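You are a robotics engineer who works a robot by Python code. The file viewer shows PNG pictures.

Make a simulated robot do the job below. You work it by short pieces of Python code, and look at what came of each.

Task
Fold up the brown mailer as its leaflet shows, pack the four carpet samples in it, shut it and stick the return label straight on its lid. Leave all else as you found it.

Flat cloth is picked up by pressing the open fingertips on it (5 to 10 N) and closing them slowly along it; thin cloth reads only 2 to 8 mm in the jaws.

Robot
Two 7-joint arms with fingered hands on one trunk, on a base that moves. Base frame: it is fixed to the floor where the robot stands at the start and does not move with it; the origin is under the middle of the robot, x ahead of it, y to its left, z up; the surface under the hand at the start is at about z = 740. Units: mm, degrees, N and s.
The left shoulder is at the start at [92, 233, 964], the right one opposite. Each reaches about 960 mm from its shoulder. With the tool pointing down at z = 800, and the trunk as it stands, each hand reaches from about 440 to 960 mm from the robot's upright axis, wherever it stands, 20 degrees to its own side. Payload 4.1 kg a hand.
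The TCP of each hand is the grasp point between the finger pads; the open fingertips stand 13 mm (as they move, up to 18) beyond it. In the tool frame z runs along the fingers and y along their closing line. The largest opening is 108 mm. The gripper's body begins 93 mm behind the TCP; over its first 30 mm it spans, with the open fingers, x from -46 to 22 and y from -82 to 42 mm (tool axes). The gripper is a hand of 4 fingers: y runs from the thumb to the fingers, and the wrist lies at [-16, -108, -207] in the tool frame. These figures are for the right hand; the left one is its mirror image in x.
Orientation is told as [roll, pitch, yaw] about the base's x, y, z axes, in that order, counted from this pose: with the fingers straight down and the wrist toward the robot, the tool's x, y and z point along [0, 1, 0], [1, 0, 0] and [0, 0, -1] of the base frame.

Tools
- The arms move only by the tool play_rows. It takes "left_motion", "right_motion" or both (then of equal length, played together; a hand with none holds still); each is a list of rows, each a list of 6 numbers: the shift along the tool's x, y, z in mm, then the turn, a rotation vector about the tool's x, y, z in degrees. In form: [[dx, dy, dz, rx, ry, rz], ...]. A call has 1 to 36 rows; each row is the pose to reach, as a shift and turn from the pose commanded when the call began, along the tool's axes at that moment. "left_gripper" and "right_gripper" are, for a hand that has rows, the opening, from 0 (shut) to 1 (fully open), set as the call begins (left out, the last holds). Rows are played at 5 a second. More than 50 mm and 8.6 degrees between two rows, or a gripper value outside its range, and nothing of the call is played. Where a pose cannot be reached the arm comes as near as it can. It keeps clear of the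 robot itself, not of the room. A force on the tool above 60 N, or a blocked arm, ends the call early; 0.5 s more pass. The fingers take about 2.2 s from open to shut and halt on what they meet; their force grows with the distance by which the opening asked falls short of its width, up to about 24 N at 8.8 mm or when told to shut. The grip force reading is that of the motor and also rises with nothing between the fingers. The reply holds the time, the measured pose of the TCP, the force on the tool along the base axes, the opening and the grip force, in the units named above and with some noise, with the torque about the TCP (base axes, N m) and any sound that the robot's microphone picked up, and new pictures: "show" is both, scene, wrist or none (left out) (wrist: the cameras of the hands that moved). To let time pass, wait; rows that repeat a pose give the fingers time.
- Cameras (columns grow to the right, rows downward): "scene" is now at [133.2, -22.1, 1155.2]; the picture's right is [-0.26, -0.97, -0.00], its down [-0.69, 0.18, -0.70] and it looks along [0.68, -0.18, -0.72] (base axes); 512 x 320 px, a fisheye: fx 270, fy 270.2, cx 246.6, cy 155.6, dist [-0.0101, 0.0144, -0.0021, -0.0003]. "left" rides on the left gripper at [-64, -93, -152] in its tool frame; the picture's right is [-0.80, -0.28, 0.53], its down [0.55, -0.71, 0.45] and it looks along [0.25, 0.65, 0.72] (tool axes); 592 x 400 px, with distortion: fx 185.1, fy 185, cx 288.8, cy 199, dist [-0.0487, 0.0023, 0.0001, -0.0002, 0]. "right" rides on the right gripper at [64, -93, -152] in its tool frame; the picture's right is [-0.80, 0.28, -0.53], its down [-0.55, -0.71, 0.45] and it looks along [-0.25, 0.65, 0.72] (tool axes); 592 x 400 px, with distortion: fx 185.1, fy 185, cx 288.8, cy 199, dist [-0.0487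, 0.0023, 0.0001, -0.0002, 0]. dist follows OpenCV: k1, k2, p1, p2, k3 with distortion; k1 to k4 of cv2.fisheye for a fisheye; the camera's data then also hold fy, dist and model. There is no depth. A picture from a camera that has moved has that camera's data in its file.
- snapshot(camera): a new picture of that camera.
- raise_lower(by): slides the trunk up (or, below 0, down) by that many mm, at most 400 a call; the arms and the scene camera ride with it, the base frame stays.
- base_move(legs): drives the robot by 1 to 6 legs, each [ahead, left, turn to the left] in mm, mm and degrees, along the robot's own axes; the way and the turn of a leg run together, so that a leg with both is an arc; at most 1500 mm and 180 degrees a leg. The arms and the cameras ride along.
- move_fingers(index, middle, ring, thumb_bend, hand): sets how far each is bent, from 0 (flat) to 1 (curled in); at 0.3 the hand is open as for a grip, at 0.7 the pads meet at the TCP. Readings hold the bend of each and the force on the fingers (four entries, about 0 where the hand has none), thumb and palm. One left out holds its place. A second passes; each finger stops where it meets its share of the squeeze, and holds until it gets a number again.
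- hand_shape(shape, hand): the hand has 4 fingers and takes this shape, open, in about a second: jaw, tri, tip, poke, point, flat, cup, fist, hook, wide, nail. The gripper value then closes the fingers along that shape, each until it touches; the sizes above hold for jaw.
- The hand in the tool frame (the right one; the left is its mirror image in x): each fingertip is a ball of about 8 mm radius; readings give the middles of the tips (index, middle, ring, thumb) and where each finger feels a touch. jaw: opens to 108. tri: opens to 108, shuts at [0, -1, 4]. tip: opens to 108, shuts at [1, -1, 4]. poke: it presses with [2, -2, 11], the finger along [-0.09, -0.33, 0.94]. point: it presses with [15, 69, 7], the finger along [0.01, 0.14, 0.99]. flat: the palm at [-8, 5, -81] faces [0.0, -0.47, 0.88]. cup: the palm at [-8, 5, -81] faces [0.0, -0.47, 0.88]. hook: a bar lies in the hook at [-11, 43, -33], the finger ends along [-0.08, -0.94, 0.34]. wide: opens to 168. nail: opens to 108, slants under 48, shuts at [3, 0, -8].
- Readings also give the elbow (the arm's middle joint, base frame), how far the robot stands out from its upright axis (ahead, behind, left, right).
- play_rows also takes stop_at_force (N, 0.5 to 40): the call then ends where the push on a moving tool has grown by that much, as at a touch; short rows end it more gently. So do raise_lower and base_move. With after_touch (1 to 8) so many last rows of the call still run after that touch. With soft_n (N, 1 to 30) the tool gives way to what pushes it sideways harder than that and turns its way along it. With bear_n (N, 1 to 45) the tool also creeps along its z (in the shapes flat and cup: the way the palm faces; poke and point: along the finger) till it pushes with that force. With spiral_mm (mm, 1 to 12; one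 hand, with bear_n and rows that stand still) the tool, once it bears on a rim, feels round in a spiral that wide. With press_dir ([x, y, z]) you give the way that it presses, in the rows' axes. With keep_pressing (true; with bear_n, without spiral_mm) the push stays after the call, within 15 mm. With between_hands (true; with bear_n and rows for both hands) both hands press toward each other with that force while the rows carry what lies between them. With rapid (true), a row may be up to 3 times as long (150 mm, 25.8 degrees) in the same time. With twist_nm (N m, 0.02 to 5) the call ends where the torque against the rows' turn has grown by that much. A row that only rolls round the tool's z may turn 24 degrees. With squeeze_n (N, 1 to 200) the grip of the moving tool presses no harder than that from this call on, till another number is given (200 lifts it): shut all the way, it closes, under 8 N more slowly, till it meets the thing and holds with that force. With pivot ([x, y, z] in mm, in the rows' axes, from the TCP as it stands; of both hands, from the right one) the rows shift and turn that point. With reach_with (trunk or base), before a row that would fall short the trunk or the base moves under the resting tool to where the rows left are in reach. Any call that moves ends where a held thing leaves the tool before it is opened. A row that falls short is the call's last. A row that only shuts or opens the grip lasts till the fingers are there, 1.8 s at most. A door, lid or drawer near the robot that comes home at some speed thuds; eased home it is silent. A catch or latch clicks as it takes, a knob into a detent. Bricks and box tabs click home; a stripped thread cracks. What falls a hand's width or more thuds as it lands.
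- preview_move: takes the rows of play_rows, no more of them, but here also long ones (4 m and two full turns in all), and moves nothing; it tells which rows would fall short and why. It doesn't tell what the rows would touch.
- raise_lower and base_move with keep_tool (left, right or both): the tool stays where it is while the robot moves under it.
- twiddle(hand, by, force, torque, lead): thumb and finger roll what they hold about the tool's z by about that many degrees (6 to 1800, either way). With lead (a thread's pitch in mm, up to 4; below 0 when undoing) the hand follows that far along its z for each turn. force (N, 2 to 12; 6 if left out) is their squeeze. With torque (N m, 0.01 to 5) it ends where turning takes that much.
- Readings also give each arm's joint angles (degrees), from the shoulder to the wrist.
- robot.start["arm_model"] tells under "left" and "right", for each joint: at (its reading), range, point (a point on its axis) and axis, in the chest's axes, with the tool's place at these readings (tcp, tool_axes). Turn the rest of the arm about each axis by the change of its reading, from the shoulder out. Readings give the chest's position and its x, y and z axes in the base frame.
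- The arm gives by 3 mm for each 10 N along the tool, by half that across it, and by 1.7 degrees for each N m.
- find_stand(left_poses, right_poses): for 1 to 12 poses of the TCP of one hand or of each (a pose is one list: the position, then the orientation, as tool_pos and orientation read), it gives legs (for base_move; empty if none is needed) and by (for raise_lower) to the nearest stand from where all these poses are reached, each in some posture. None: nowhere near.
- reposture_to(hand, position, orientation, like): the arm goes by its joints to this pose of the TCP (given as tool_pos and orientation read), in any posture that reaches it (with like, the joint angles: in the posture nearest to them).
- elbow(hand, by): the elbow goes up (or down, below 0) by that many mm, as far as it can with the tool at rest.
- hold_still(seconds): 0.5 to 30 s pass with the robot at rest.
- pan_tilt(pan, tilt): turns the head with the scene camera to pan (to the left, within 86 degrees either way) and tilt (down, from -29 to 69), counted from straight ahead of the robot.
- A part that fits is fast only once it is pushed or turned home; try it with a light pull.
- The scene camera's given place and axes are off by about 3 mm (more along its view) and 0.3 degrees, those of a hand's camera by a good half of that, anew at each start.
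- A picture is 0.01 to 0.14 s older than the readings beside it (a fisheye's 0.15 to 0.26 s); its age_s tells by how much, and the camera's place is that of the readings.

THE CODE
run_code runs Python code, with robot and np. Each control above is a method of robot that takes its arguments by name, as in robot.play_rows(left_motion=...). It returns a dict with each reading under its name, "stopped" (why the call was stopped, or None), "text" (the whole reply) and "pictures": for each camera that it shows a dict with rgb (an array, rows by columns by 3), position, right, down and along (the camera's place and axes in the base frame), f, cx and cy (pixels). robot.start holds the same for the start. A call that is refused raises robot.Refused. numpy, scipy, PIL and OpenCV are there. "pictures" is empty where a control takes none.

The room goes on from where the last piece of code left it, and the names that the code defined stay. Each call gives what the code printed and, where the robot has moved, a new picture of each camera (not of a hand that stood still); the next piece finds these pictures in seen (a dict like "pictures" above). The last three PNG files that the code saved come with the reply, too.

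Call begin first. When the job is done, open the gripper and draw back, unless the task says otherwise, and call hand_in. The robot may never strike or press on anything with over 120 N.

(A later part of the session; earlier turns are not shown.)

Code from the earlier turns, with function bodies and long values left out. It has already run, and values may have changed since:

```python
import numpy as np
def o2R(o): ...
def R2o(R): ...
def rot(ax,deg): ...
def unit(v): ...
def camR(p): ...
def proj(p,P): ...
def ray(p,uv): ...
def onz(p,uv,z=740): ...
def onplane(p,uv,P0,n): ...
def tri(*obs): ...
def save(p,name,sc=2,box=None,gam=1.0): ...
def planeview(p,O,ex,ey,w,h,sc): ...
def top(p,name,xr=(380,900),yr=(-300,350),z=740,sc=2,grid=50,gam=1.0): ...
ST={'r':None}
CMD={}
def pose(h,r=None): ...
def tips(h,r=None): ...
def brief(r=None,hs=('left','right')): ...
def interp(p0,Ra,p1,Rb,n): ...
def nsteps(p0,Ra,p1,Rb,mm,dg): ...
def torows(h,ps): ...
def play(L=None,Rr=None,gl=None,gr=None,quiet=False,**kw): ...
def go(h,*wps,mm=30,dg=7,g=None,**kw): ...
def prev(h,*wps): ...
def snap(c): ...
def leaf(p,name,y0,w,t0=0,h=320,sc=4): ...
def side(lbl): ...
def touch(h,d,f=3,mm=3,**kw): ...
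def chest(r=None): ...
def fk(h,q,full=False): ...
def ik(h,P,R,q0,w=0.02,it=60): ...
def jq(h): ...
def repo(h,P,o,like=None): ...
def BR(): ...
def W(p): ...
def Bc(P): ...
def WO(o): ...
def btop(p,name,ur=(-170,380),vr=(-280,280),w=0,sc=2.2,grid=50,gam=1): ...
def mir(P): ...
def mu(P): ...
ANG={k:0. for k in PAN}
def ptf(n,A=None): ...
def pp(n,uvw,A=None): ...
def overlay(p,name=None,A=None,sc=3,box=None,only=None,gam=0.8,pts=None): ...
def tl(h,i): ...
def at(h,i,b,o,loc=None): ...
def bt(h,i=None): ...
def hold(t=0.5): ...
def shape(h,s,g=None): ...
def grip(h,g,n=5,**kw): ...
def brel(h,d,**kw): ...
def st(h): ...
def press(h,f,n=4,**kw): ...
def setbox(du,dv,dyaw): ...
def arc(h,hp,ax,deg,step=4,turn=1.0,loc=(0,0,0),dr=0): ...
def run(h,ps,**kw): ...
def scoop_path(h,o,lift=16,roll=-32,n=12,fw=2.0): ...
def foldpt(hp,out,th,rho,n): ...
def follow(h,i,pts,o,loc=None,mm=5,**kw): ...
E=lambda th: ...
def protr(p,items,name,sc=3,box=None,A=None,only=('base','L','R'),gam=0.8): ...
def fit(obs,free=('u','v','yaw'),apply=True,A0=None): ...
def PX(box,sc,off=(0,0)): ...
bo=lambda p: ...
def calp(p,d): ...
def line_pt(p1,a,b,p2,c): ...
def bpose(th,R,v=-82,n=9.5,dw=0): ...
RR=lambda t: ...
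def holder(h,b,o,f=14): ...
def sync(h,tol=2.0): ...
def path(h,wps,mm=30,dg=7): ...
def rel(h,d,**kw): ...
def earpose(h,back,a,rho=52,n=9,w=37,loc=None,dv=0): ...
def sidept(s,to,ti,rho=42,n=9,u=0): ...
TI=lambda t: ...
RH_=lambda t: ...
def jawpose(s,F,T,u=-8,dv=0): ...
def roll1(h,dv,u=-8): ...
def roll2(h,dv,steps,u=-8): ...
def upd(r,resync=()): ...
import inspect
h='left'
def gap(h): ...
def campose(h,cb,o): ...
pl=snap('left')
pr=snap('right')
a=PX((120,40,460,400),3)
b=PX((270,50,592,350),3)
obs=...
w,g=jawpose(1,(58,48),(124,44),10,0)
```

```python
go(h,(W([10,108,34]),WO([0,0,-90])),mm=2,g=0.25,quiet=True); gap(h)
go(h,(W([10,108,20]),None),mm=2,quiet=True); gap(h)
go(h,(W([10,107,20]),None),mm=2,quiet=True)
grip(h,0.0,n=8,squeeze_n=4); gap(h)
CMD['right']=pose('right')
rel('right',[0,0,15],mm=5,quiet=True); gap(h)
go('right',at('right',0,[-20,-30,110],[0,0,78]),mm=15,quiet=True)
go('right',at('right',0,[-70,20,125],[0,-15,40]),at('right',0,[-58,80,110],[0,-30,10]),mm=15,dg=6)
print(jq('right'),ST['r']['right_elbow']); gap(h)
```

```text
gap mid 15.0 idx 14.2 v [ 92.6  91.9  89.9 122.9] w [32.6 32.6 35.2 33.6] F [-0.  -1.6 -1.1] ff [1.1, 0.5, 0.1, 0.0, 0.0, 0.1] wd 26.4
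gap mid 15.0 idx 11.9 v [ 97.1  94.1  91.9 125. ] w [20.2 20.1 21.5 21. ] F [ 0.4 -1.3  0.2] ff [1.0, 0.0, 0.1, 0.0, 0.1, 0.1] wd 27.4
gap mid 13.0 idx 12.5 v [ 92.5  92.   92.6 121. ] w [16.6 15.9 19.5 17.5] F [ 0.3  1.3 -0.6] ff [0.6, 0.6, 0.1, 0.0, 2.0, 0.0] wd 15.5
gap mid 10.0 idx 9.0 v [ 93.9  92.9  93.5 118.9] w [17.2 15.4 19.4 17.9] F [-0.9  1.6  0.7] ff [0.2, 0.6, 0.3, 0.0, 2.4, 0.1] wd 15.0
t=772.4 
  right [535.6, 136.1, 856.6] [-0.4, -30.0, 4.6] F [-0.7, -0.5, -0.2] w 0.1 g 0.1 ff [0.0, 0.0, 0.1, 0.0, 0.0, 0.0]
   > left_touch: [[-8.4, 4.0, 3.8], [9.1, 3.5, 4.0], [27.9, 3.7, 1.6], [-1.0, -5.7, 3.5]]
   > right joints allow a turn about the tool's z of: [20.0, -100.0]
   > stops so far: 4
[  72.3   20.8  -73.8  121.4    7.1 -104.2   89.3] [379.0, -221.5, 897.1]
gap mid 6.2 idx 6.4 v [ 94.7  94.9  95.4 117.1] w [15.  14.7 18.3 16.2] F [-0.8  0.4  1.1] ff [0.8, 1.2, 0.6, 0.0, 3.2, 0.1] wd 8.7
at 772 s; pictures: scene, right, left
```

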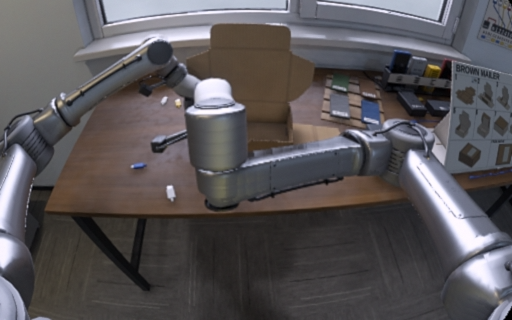

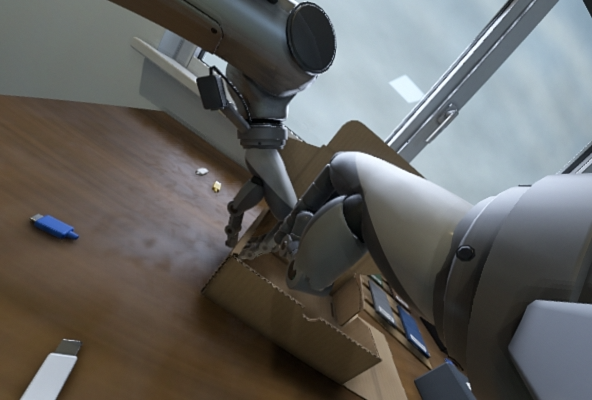

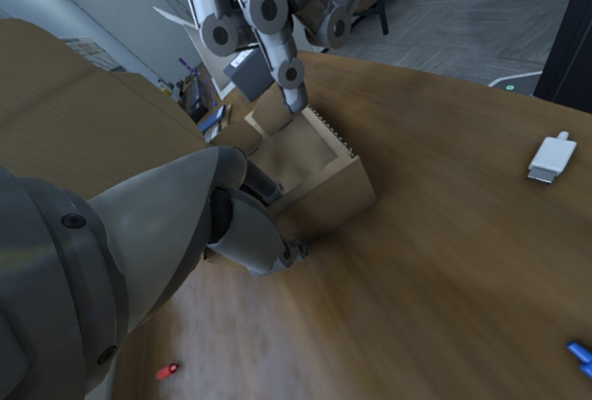

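```python
o_=[0,-30,10]
go('right',at('right',0,[-55,103.5,100],o_),at('right',0,[-55,103.5,88],o_),mm=6,quiet=True,stop_at_force=3); st('right')
touch('right',[0,0,-14],f=2.5,mm=2); st('right'); gap(h)
pl=snap('left'); save(pl,'a.png',6,box=(240,70,400,240),gam=0.6)
```

```text
right tips(box) idx [-54.7 103.8  88.5] th [-81.7 103.2 127.3] F(box) [-0.8 -0.3 -0.3] ff [0.0, 0.0, 0.0, 0.0, 0.0, 0.0] w 0.1 
t=776.4 STOP:stopped in row 7 (right hand): the force on the tool changed by as much as was asked; the commanded pose now lies on the row's line, as far along as the tool got
  right [543.6, 159.2, 823.9] [0.0, -29.9, 4.4] F [0.7, 0.1, 0.9] w 0.1 g 0.2 ff [1.2, 0.1, 0.1, 0.0, 0.1, 0.1]
   > left_touch: [[-7.7, 4.2, 3.7], [8.7, 3.7, 3.5], [28.4, 3.6, 0.4], [-1.1, -4.7, 3.7]]
   > right_touch: [[3.2, -2.9, 9.3], -, -, -]
   > right joints allow a turn about the tool's z of: [20.0, -100.0]
   > stops so far: 4
   > stopped in row 7 (right hand): the force on the tool changed by as much as was asked; the commanded pose now lies on the row's line, as far along as the tool got
right tips(box) idx [-54.6 104.   78.4] th [-81.6 103.4 117.2] F(box) [0.7 0.2 0.9] ff [1.2, 0.1, 0.1, 0.0, 0.1, 0.1] w 0.1 [[3.2, -2.9, 9.3], None, None, None]
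gap mid 7.2 idx 6.6 v [ 96.4  95.8  97.1 119. ] w [14.2 15.2 17.5 17.3] F [-0.1  0.3  0.7] ff [0.6, 1.2, 0.6, 0.0, 2.5, 0.0] wd 9.3
at 776 s; pictures: scene, right, a.png
```

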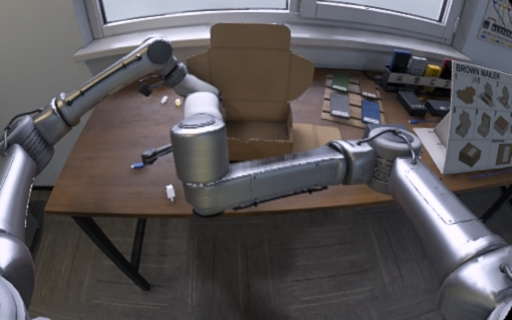

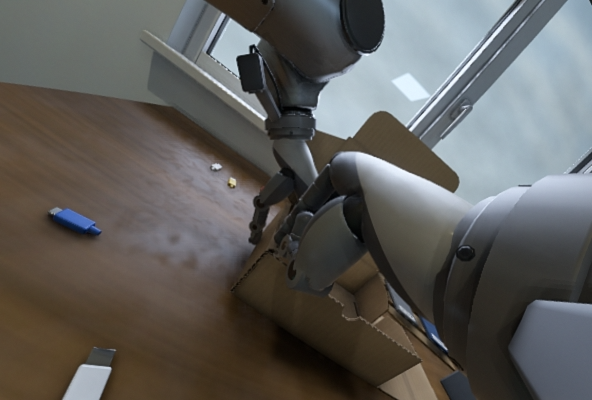

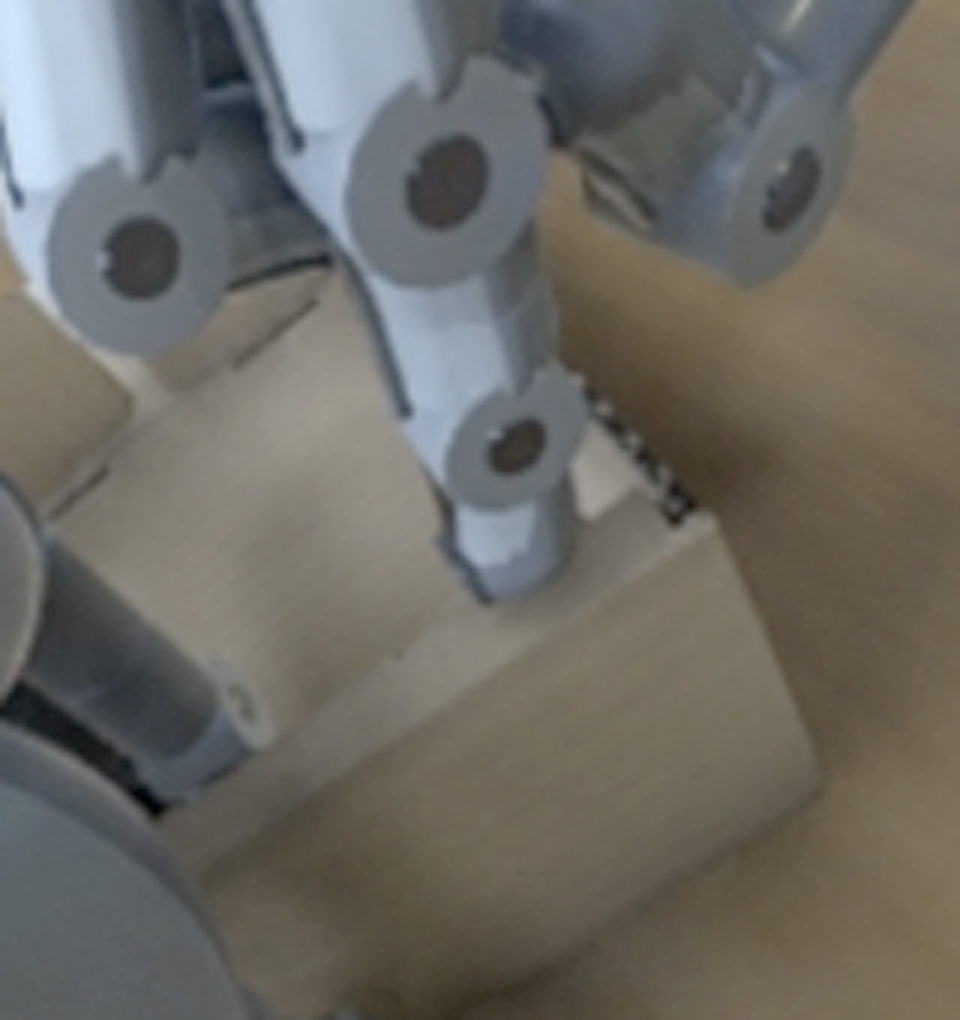

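```python
for k in range(9):
    r=brel('right',[0,-0.2,-2],mm=1,quiet=True); F=np.array(r['right_force'])@BR()
    print(bt('right',0),F,r['right_touch'][0]); gap(h)
    if F[2]>27 or 'click' in r['text'].lower(): break
pl=snap('left'); save(pl,'a.png',6,box=(240,70,400,240),gam=0.6)
```

```text
[-52.4 103.2  77.1] [-1.3  0.7  2.4] [3.1, -0.7, 9.6]
gap mid 6.8 idx 6.4 v [ 96.4  96.1  97.2 118.9] w [14.3 15.  17.6 16. ] F [-0.3  0.4  1. ] ff [0.9, 1.5, 0.6, 0.1, 2.8, 0.0] wd 8.7
[-52.2 103.   76.4] [-0.7 -0.9  5.6] [2.7, -1.3, 7.8]
gap mid 6.8 idx 6.4 v [ 96.4  96.1  97.2 118.9] w [14.4 15.1 17.7 16.1] F [0.  0.  1.1] ff [1.2, 1.3, 0.7, 0.1, 3.4, 0.0] wd 7.1
[-51.8 103.4  75.3] [ 0.1  0.6 10. ] [3.4, 0.1, 9.2]
gap mid 6.8 idx 6.4 v [ 96.3  96.   97.1 118.7] w [14.3 15.  17.6 16. ] F [ 0.9 -0.   1. ] ff [1.2, 1.3, 0.6, 0.1, 3.4, 0.0] wd 7.8
[-53.3 103.7  73.8] [-0.6 -0.8 13.4] [3.0, 0.9, 8.3]
gap mid 6.8 idx 6.4 v [ 96.4  96.   97.1 118.8] w [14.3 14.9 17.5 15.8] F [0.3 0.4 0.3] ff [0.8, 1.2, 0.7, 0.1, 3.4, 0.0] wd 7.2
   SOUND> heard: click, click, click, click
[-53.4 103.7  74.1] [ 0.3 -1.  14.8] [2.6, 2.7, 10.4]
gap mid 8.1 idx 7.7 v [ 96.3  95.9  97.  120. ] w [14.5 15.2 17.8 16.1] F [ 0.5  0.1 -0.2] ff [0.6, 1.0, 0.4, 0.1, 2.9, 0.1] wd 7.7
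at 782 s; pictures: scene, right, a.png
```

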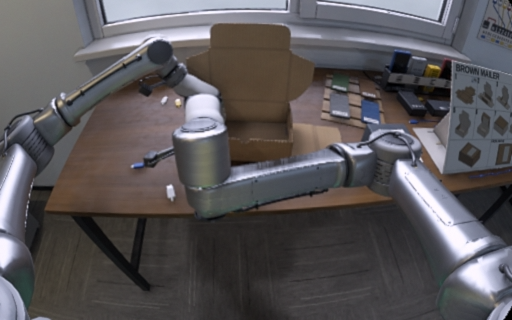

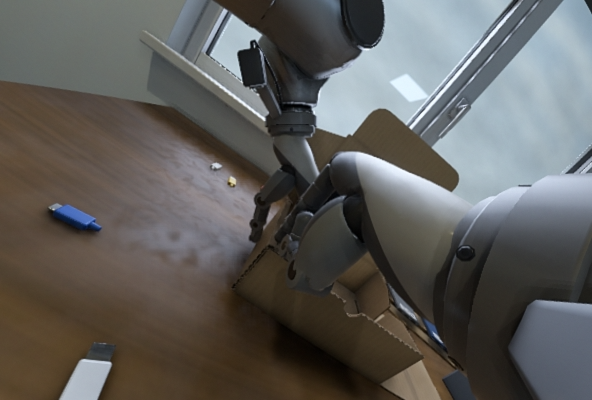

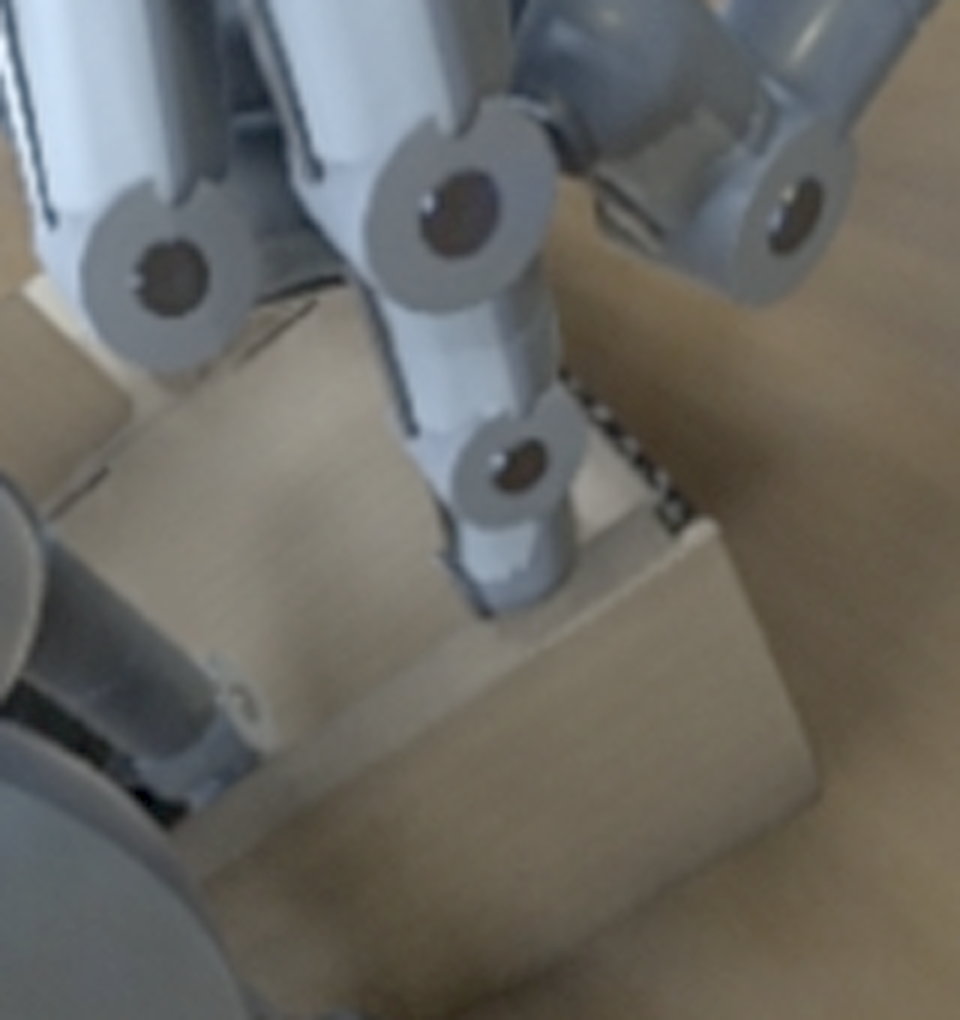

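```python
for k in range(3):
    r=brel('right',[0,0,-2],mm=1,quiet=True); F=np.array(r['right_force'])@BR()
    print(bt('right',0),F)
    if F[2]>24: break
brel('right',[0,0,20],mm=4,quiet=True); gap(h)
go('right',at('right',0,[-75,40,125],[0,-22,25]),mm=15,quiet=True)
grip(h,0.35,n=8); gap(h)
pr=snap('right'); save(pr,'a.png',4,box=(180,120,430,380),gam=0.6)
```

```text
[-53.6 103.5  74.1] [-0.2 -0.1 18.2]
[-54.3 103.8  73.3] [ 1.6 -2.1 21.1]
[-54.7 103.   72.7] [ 2.3 -1.5 22.7]
gap mid 7.0 idx 6.5 v [ 96.1  95.6  96.8 118.6] w [16.4 14.9 19.1 17.5] F [-0.4  0.6 -0.3] ff [1.0, 1.4, 0.7, 0.0, 2.9, 0.1] wd 7.0
gap mid 38.6 idx 36.7 v [ 82.6  80.6  81.8 135.2] w [14.4 14.5 17.6 15.6] F [-0.7 -0.2  0. ] ff [0.1, 0.1, 0.0, 0.0, 0.0, 0.0] wd 37.8
at 792 s; pictures: scene, right, left, a.png
```

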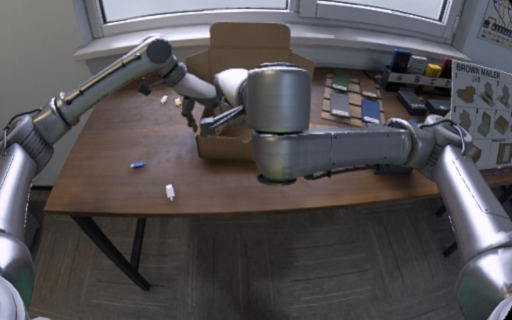

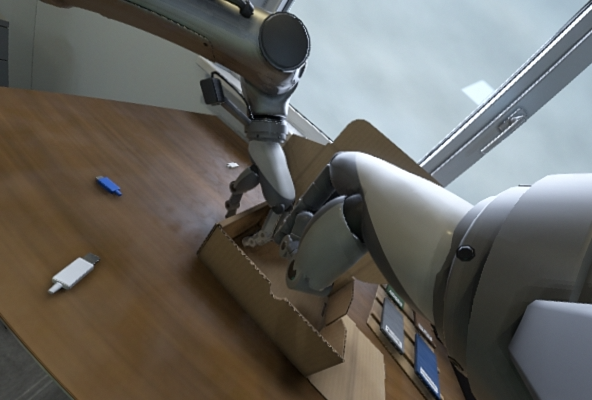

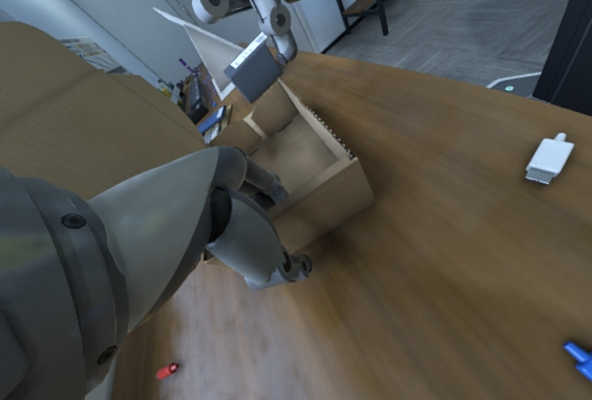

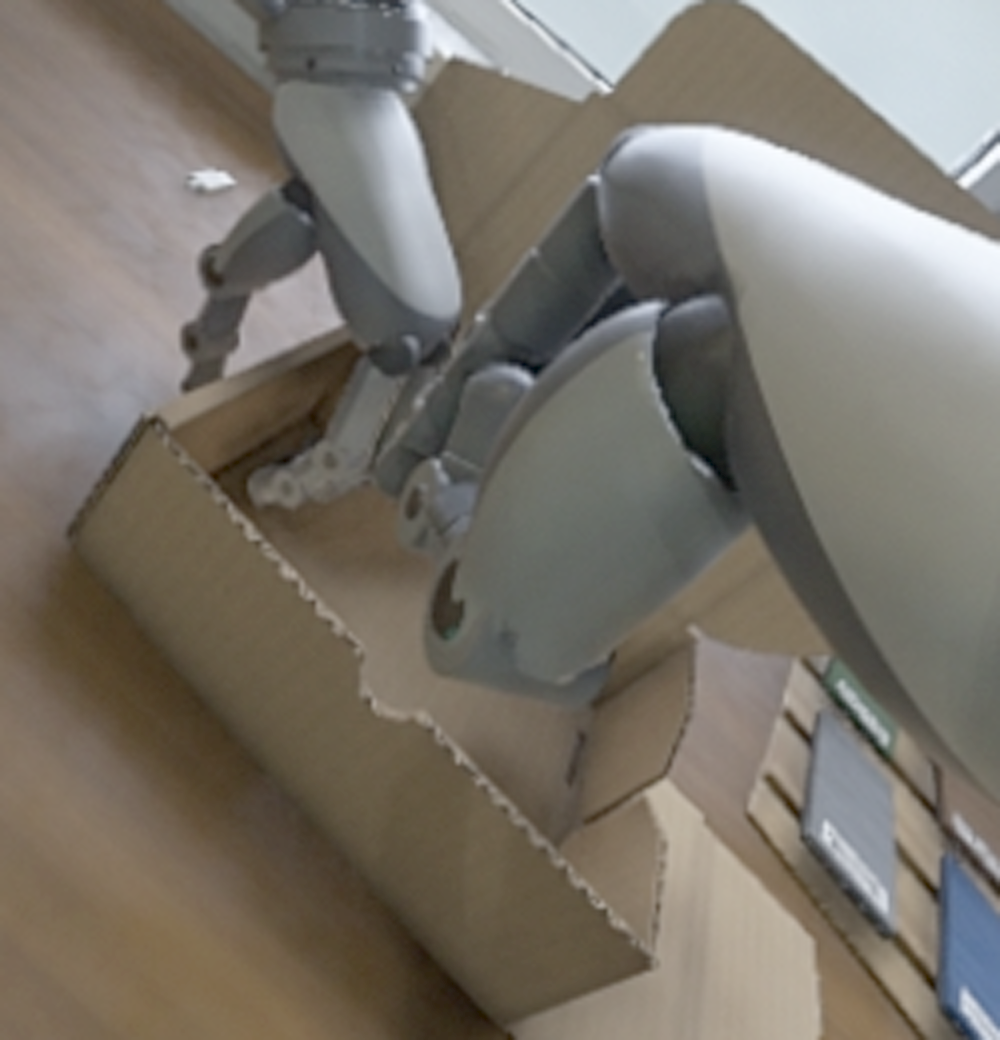

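```python
grip(h,0.0,n=9,squeeze_n=10); gap(h)
r=brel(h,[0,65,0.5],mm=6,quiet=True); gap(h)
grip(h,0.35,n=8,squeeze_n=200); setbox(0,68,0); gap(h)
brel(h,[0,0,95],mm=10,quiet=True)
go('right',at('right',0,[-40,-120,135],[0,-8,60]),mm=20,quiet=True)
print(jq('right'),ST['r']['right_elbow'])
hold(); pl=snap('left');pr=snap('right');ps_=snap('scene')
ANG.update(L=90,Ls=90,Li=90)
overlay(pr,'a.png',sc=2.5,box=(100,0,500,400),only=['base','F','L','Ls','R','Rs','Ri','FR','BR','B'])
overlay(pl,'b.png',sc=4,box=(190,70,440,330),only=['base','F','L','Ls','FR'])
```

```text
gap mid 4.0 idx 3.8 v [101.3 101.  100.5 121.1] w [14.2 13.4 18.2 15. ] F [-0.5 -0.1  0.1] ff [4.1, 4.3, 0.9, 0.0, 9.1, 0.0] wd 5.2
gap mid 4.5 idx 3.8 v [165.6 164.9 165.8 185.4] w [15.4 15.6 18.9 16.2] F [-0.5 -0.4  0.5] ff [4.1, 4.2, 0.9, 0.0, 9.0, 0.0] wd 4.3
{'O': array([595. , 120.4, 743. ]), 'yaw': np.float64(-5.759698632391016)}
gap mid 38.1 idx 37.4 v [ 78.1  77.4  77.3 131.5] w [15.  14.6 19.1 16.2] F [-0.6 -0.3 -0.1] ff [0.1, 0.1, 0.0, 0.0, 0.0, 0.0] wd 38.2
[ 74.5  54.6 -57.5 121.5  74.4 -57.1  27. ] [304.9, -414.6, 996.6]
at 806 s; pictures: scene, right, left, a.png, b.png
```

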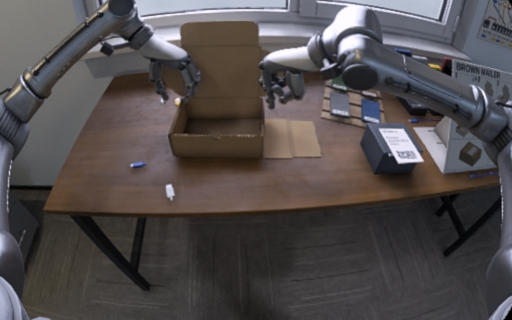

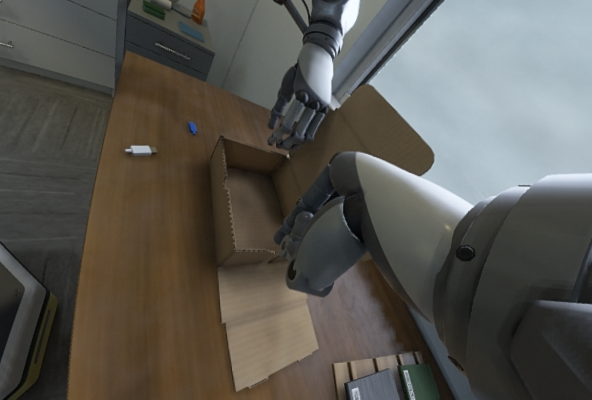

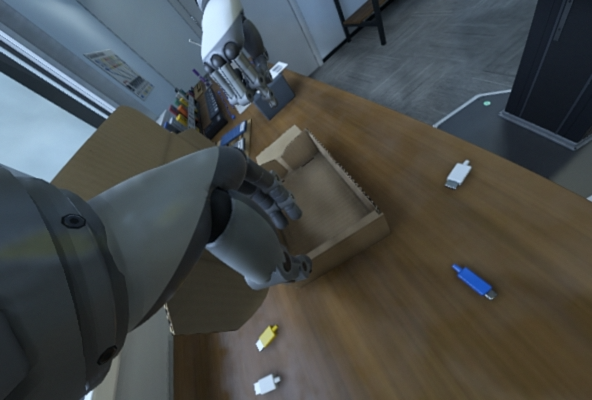

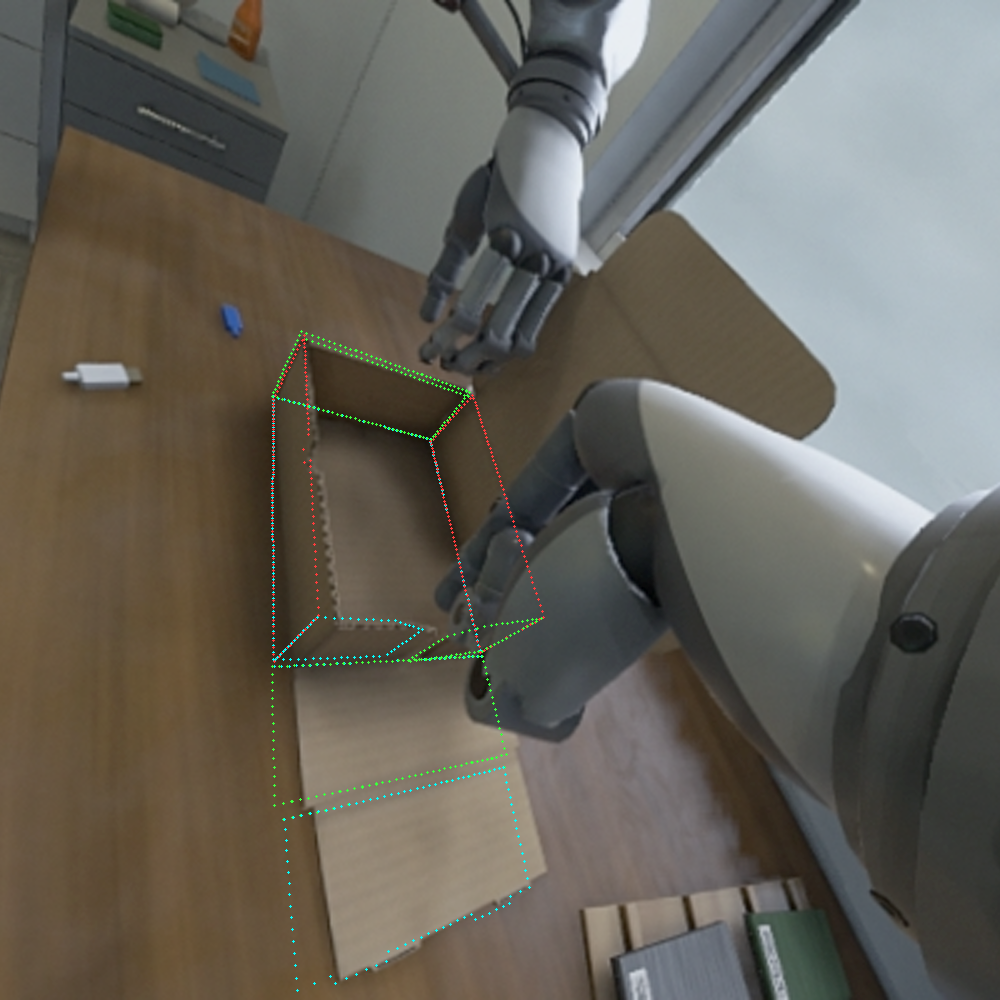

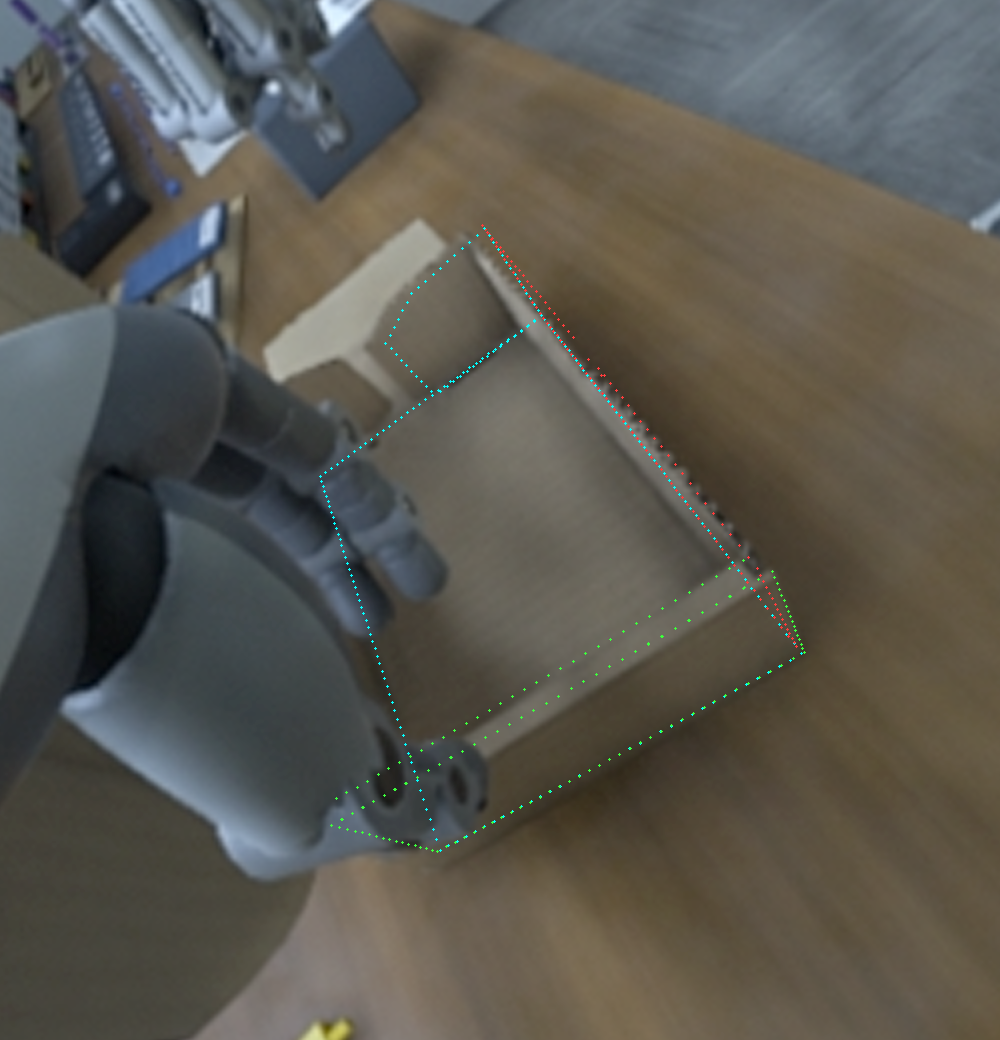

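```python
a=PX((100,0,500,400),2.5); b=PX((190,70,440,330),4)
obs=[(pr,a(340,980),'Ri',(-69,-248)),(pr,a(546,872),'Ri',(69,-248)),(pr,a(303,808),'R',(-75.5,-175)),(pr,a(338,626),'F',(-142,-104)),(pr,a(308,341),'F',(-142,104)),
(pl,b(802,660),'L',(-75.5,107)),(pl,b(770,583),'L',(-75.5,175)),(pl,b(465,238),'F',(-142,-104)),(pl,b(420,220),'Ri',(-69,-248)),(pl,b(263,352),'Ri',(69,-248))]
fit(obs,free=('u','v','yaw','F'))
overlay(pr,'a.png',sc=2.5,box=(100,0,500,400),only=['base','F','L','Ls','R','Rs','Ri','FR','BR','B'])
overlay(ps_,'b.png',sc=5,box=(150,10,350,180))
shape('left','poke')
holder('left',[0,30],[0,0,-80],f=20)
print(jq('left'))
```

```text
{'u': 7.1, 'v': 0.7, 'yaw': 2.3, 'F': 90.3} res mm [2.1 1.  1.9 3.  2.1 4.3 4.7 1.4 2.3 1.7]
{'O': array([602.1, 120.4, 743. ]), 'yaw': np.float64(-3.4687631387312488)}
t=810.9 STOP:stopped in row 5 (left hand): the force on the tool changed by as much as was asked; the commanded pose now lies on the row's line, as far along as the tool got
  left [604.2, 154.2, 754.6] [0.0, 0.0, -83.6] F [-0.2, -0.3, -0.3] w 0.0 g 0.1 ff [0.2, 0.0, 0.0, 0.0, 0.0, 0.1]
   > left joints allow a turn about the tool's z of: [140.0, -130.0]
   > stops so far: 4
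   > stopped in row 5 (left hand): the force on the tool changed by as much as was asked; the commanded pose now lies on the row's line, as far along as the tool got
left tips(box) idx [-2.2 34.1  8.3] th [-6.2 37.7 56.2] F(box) [-2.  -4.9 19.1] ff [18.8, 0.0, 0.0, 0.1, 0.1, 0.0] w 0.0 [[-5.3, 5.3, 12.3], None, None, None]
[ 61.4  52.3 -50.3 101.7  94.1 -65.8 -23.6]
at 812 s; pictures: scene, left, a.png, b.png
```

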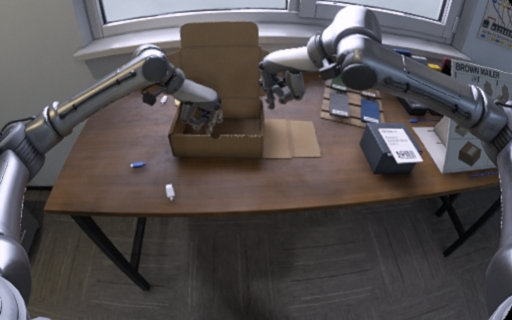

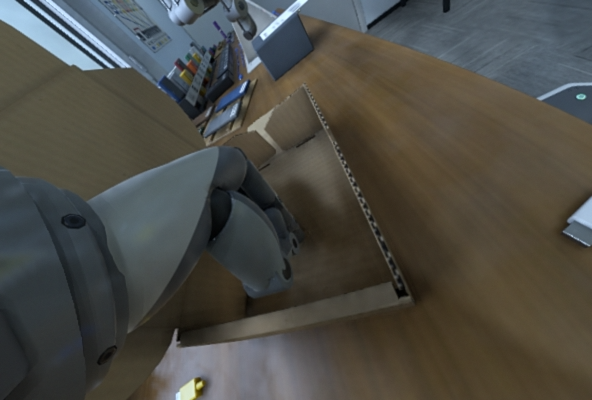

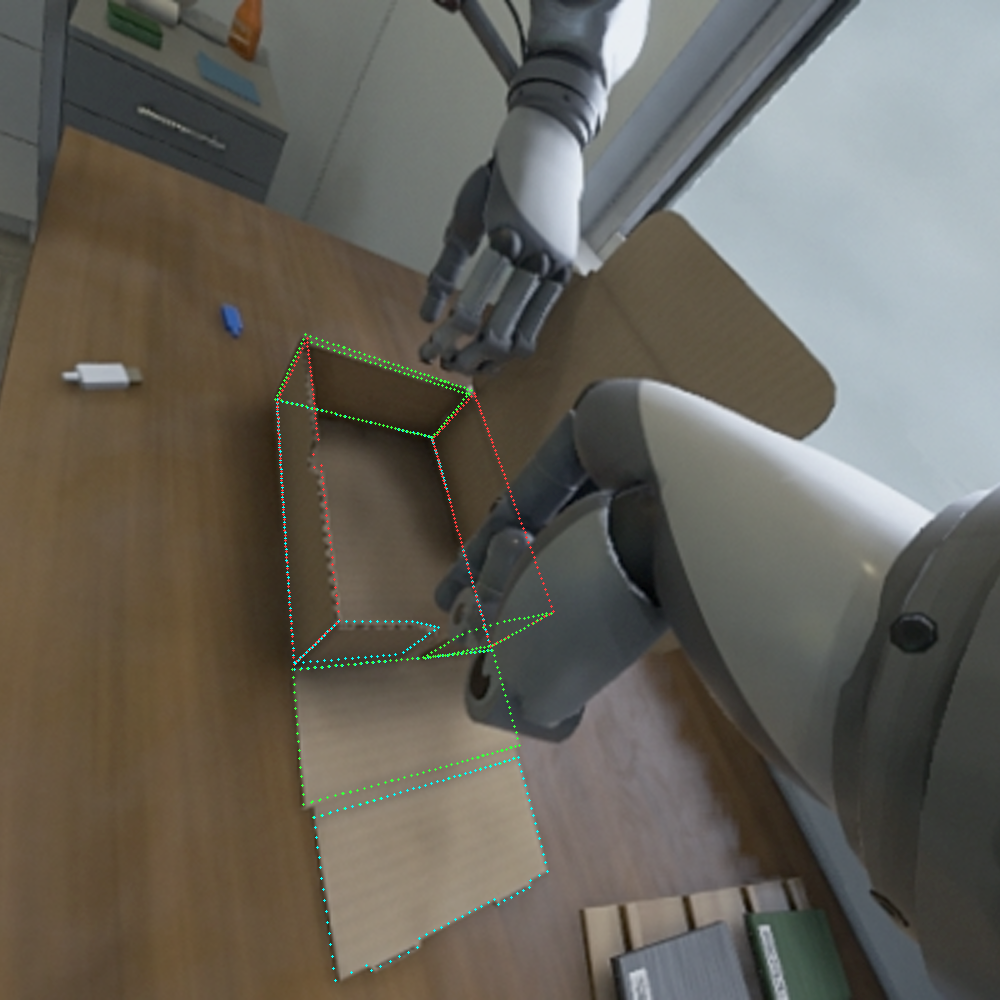

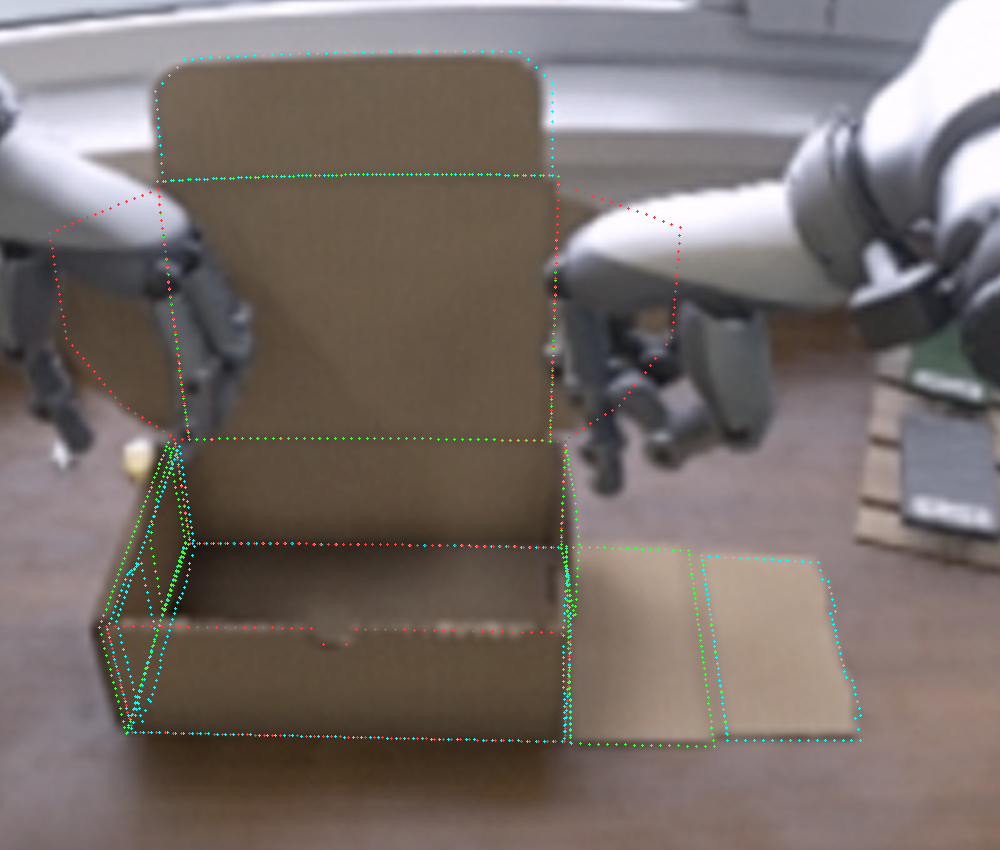

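```python
h='right'
o_=[0,-8,90]
go(h,(W([0,-225,130]),WO(o_)),mm=20,quiet=True)
shape(h,'nail',0.44); print(tl(h,slice(None)),jq(h),ST['r']['right_elbow'])
go(h,at(h,3,[0,-268,60],o_),at(h,3,[0,-268,20],o_),mm=12,quiet=True,stop_at_force=5); st(h)
touch(h,[0,0,-18],f=2,mm=2); st(h)
print(jq(h),ST['r']['right_elbow'])
```

```text
[[  1.3  30.9  -6.5]
 [-10.2  -4.4 -51.1]
 [-27.1  -6.7 -60.1]
 [ -2.1 -31.9  -8.7]] [ 72.4  54.  -47.2  92.4 115.5 -73.4 -39.5] [303.1, -413.8, 989.1]
right tips(box) idx [  -2.  -205.7   26. ] th [   1.3 -268.2   19.7] F(box) [ 0.6  0.4 -0.8] ff [0.0, 0.0, 0.0, 0.1, 0.0, 0.0] w 48.7 
t=825.3 STOP:stopped in row 9 (right hand): the force on the tool changed by as much as was asked; the commanded pose now lies on the row's line, as far along as the tool got
  right [587.2, -115.4, 744.0] [0.0, -7.6, 86.4] F [0.5, -0.1, 0.5] w 48.7 g 0.2 ff [0.0, 0.0, 0.1, 0.1, 0.2, 0.0]
   > left_touch: [[-5.1, 6.7, 11.5], -, -, -]
   > right joints allow a turn about the tool's z of: [190.0, -140.0]
   > stops so far: 4
   > stopped in row 9 (right hand): the force on the tool changed by as much as was asked; the commanded pose now lies on the row's line, as far along as the tool got
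right tips(box) idx [  -1.8 -206.5   11.5] th [   1.4 -269.     5.4] F(box) [ 0.5 -0.1  0.5] ff [0.0, 0.0, 0.1, 0.1, 0.2, 0.0] w 48.7 
[ 62.3  52.  -51.1  92.3 110.3 -66.2 -47.3] [288.5, -418.6, 926.5]
at 825 s; pictures: scene, right
```

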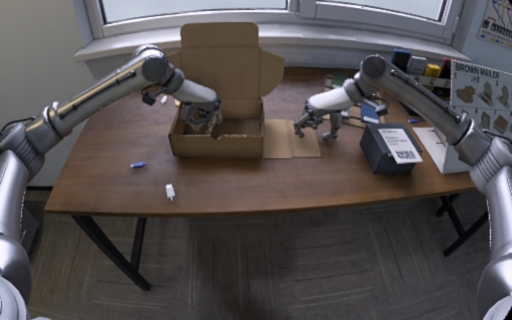

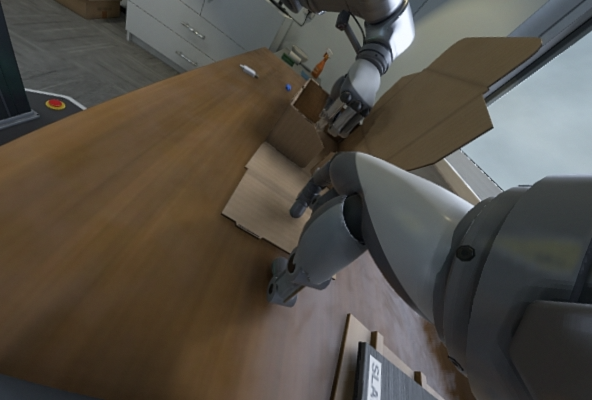

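```python
brel(h,[0,0,-0.7],mm=1,quiet=True); st(h)
r=touch(h,BR()@[0,24,0],f=6,mm=2); st(h); st('left')
pr=snap('right'); save(pr,'a.png',5,box=(200,130,360,320),gam=0.7)
```

```text
right tips(box) idx [  -1.6 -206.    11.3] th [   1.6 -268.6    5.2] F(box) [-0.1 -0.7  3.2] ff [0.0, 0.0, 0.0, 0.0, 2.5, 0.0] w 48.7 [None, None, None, [3.2, -28.6, -0.1]]
t=828.6 STOP:stopped in row 12 (right hand): the force on the tool changed by as much as was asked; the commanded pose now lies on the row's line, as far along as the tool got
  right [588.9, -98.4, 745.3] [0.1, -7.4, 86.0] F [-0.1, -3.9, 2.3] w 49.0 g 0.1 ff [0.0, 0.0, 0.1, 0.1, 5.9, 0.1]
   > left_touch: [[-4.8, 7.6, 11.8], -, -, -]
   > right_touch: [-, -, -, [-3.5, -29.5, -0.5]]
   > right joints allow a turn about the tool's z of: [190.0, -140.0]
   > stops so far: 4
   > stopped in row 12 (right hand): the force on the tool changed by as much as was asked; the commanded pose now lies on the row's line, as far along as the tool got
right tips(box) idx [  -0.9 -189.3   12.7] th [   1.9 -253.2    6.2] F(box) [ 0.1 -3.9  2.3] ff [0.0, 0.0, 0.1, 0.1, 5.9, 0.1] w 49.0 [None, None, None, [-3.5, -29.5, -0.5]]
left tips(box) idx [-1.3 34.   8.5] th [-6.3 38.5 57.2] F(box) [-6.3 -0.7 21.2] ff [20.8, 0.0, 0.0, 0.1, 0.1, 0.0] w 0.0 [[-4.8, 7.6, 11.8], None, None, None]
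at 829 s; pictures: scene, right, a.png
```

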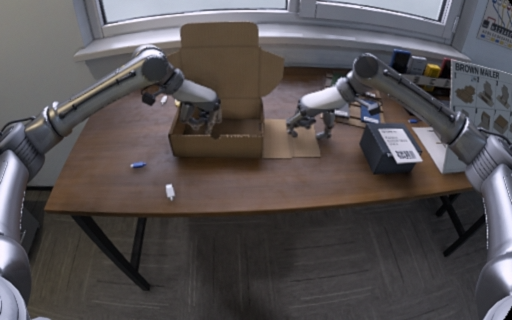

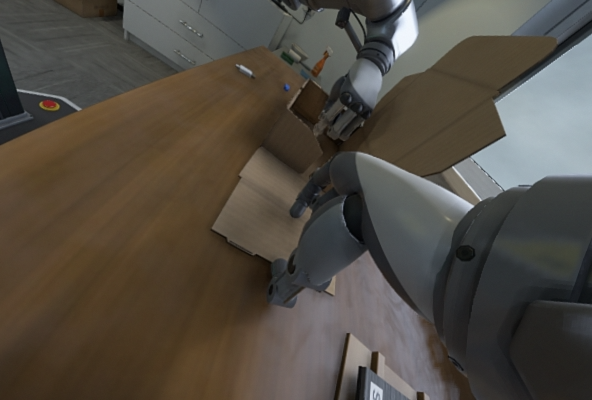

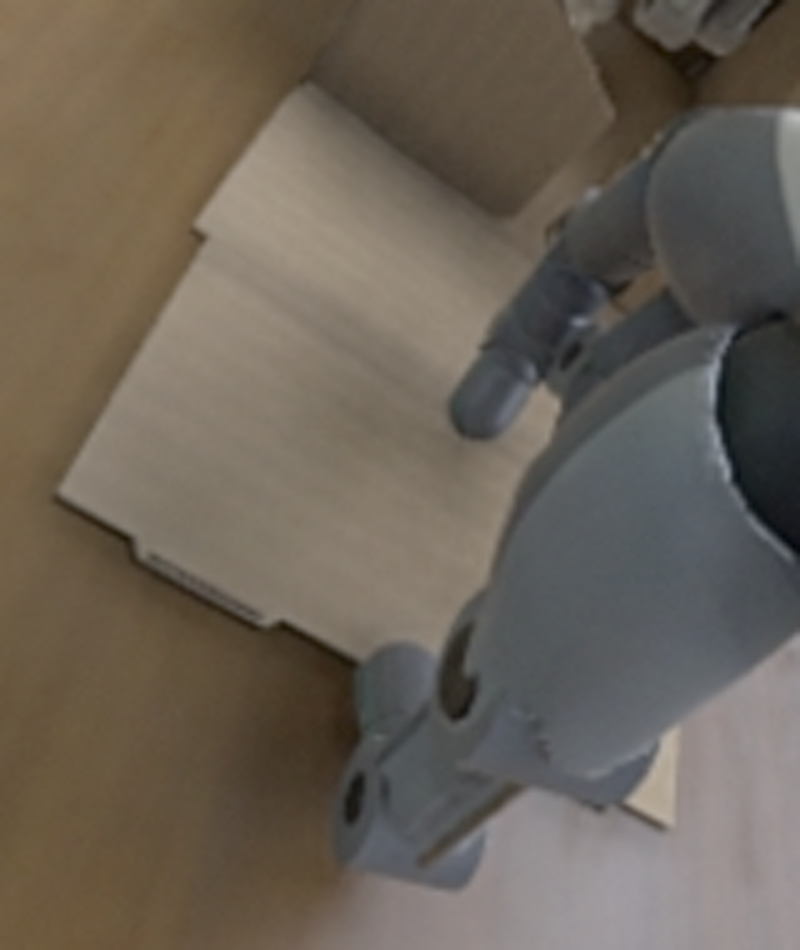

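```python
loc_=tl(h,3)+[0,3.5,8.5]
run(h,arc(h,[0,-180.5,-1],[-1,0,0],20,step=3,turn=0.5,loc=loc_,dr=-1),quiet=True) if 'quiet' in inspect.signature(run).parameters or any(p.kind==p.VAR_KEYWORD for p in inspect.signature(run).parameters.values()) else None
st(h)
pr=snap('right'); save(pr,'a.png',5,box=(200,130,360,320),gam=0.7); ps_=snap('scene'); save(ps_,'b.png',6,box=(230,70,380,180))
```

```text
right tips(box) idx [  -0.3 -184.    21.5] th [   3.4 -249.    26.6] F(box) [ 0.3 -7.6  1.5] ff [0.0, 0.0, 0.0, 0.1, 8.1, 0.1] w 49.0 [None, None, None, [-7.0, -29.0, 0.4]]
at 831 s; pictures: scene, right, a.png, b.png
```

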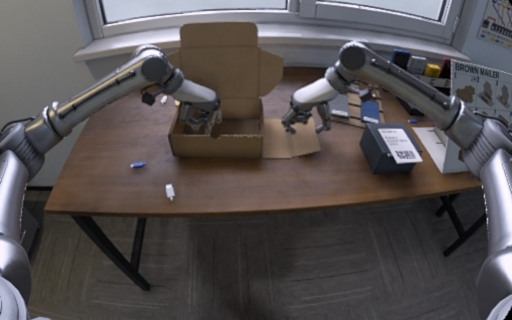

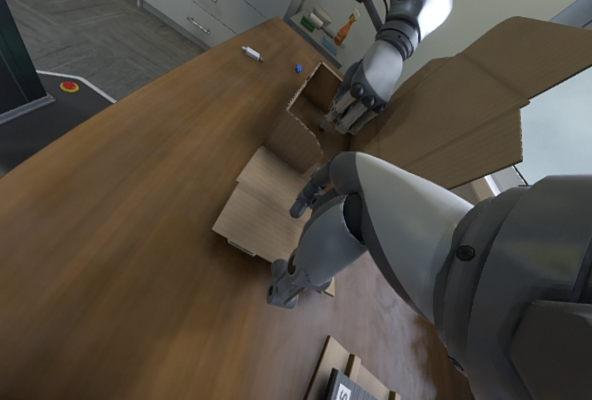

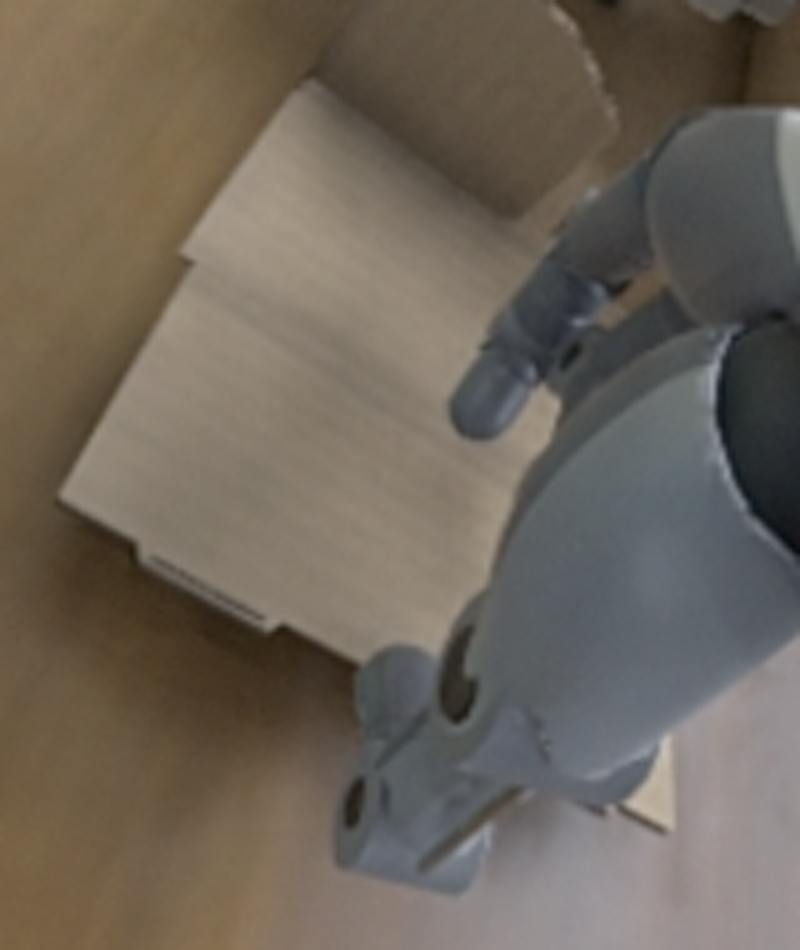

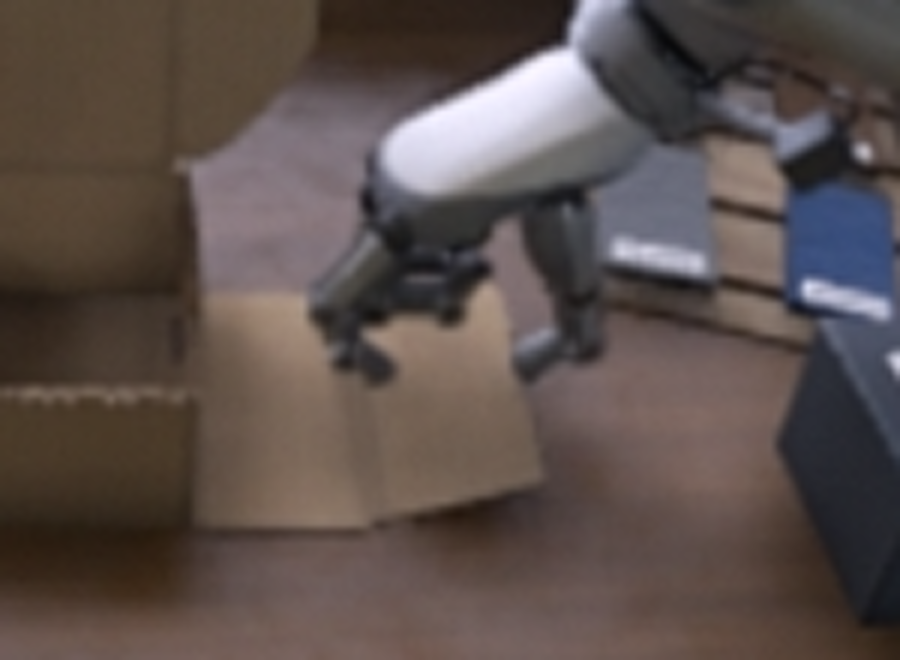

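```python
run(h,arc(h,[0,-180.5,-1],[-1,0,0],25,step=4,turn=0.5,loc=loc_,dr=-0.5),quiet=True); st(h)
run(h,arc(h,[0,-180.5,-1],[-1,0,0],25,step=4,turn=0.5,loc=loc_,dr=-1),quiet=True); st(h)
print(jq(h))
ps_=snap('scene'); save(ps_,'b.png',6,box=(230,60,380,180))
```

```text
right tips(box) idx [  -0.3 -170.2   36.1] th [   1.9 -230.7   55.4] F(box) [-0.1 -8.2  4.2] ff [0.0, 0.0, 0.0, 0.0, 8.8, 0.1] w 49.0 [None, None, None, [-7.0, -29.3, -0.2]]
right tips(box) idx [  -1.3 -147.8   41.1] th [   1.4 -202.5   73.3] F(box) [ 3.2 -4.8  9.3] ff [0.0, 0.0, 0.0, 0.0, 10.3, 0.0] w 48.6 [None, None, None, [-6.9, -28.1, -0.7]]
[ 83.1  39.  -67.5  91.3  93.1 -84.8 -22.9]
at 834 s; pictures: scene, right, b.png
```

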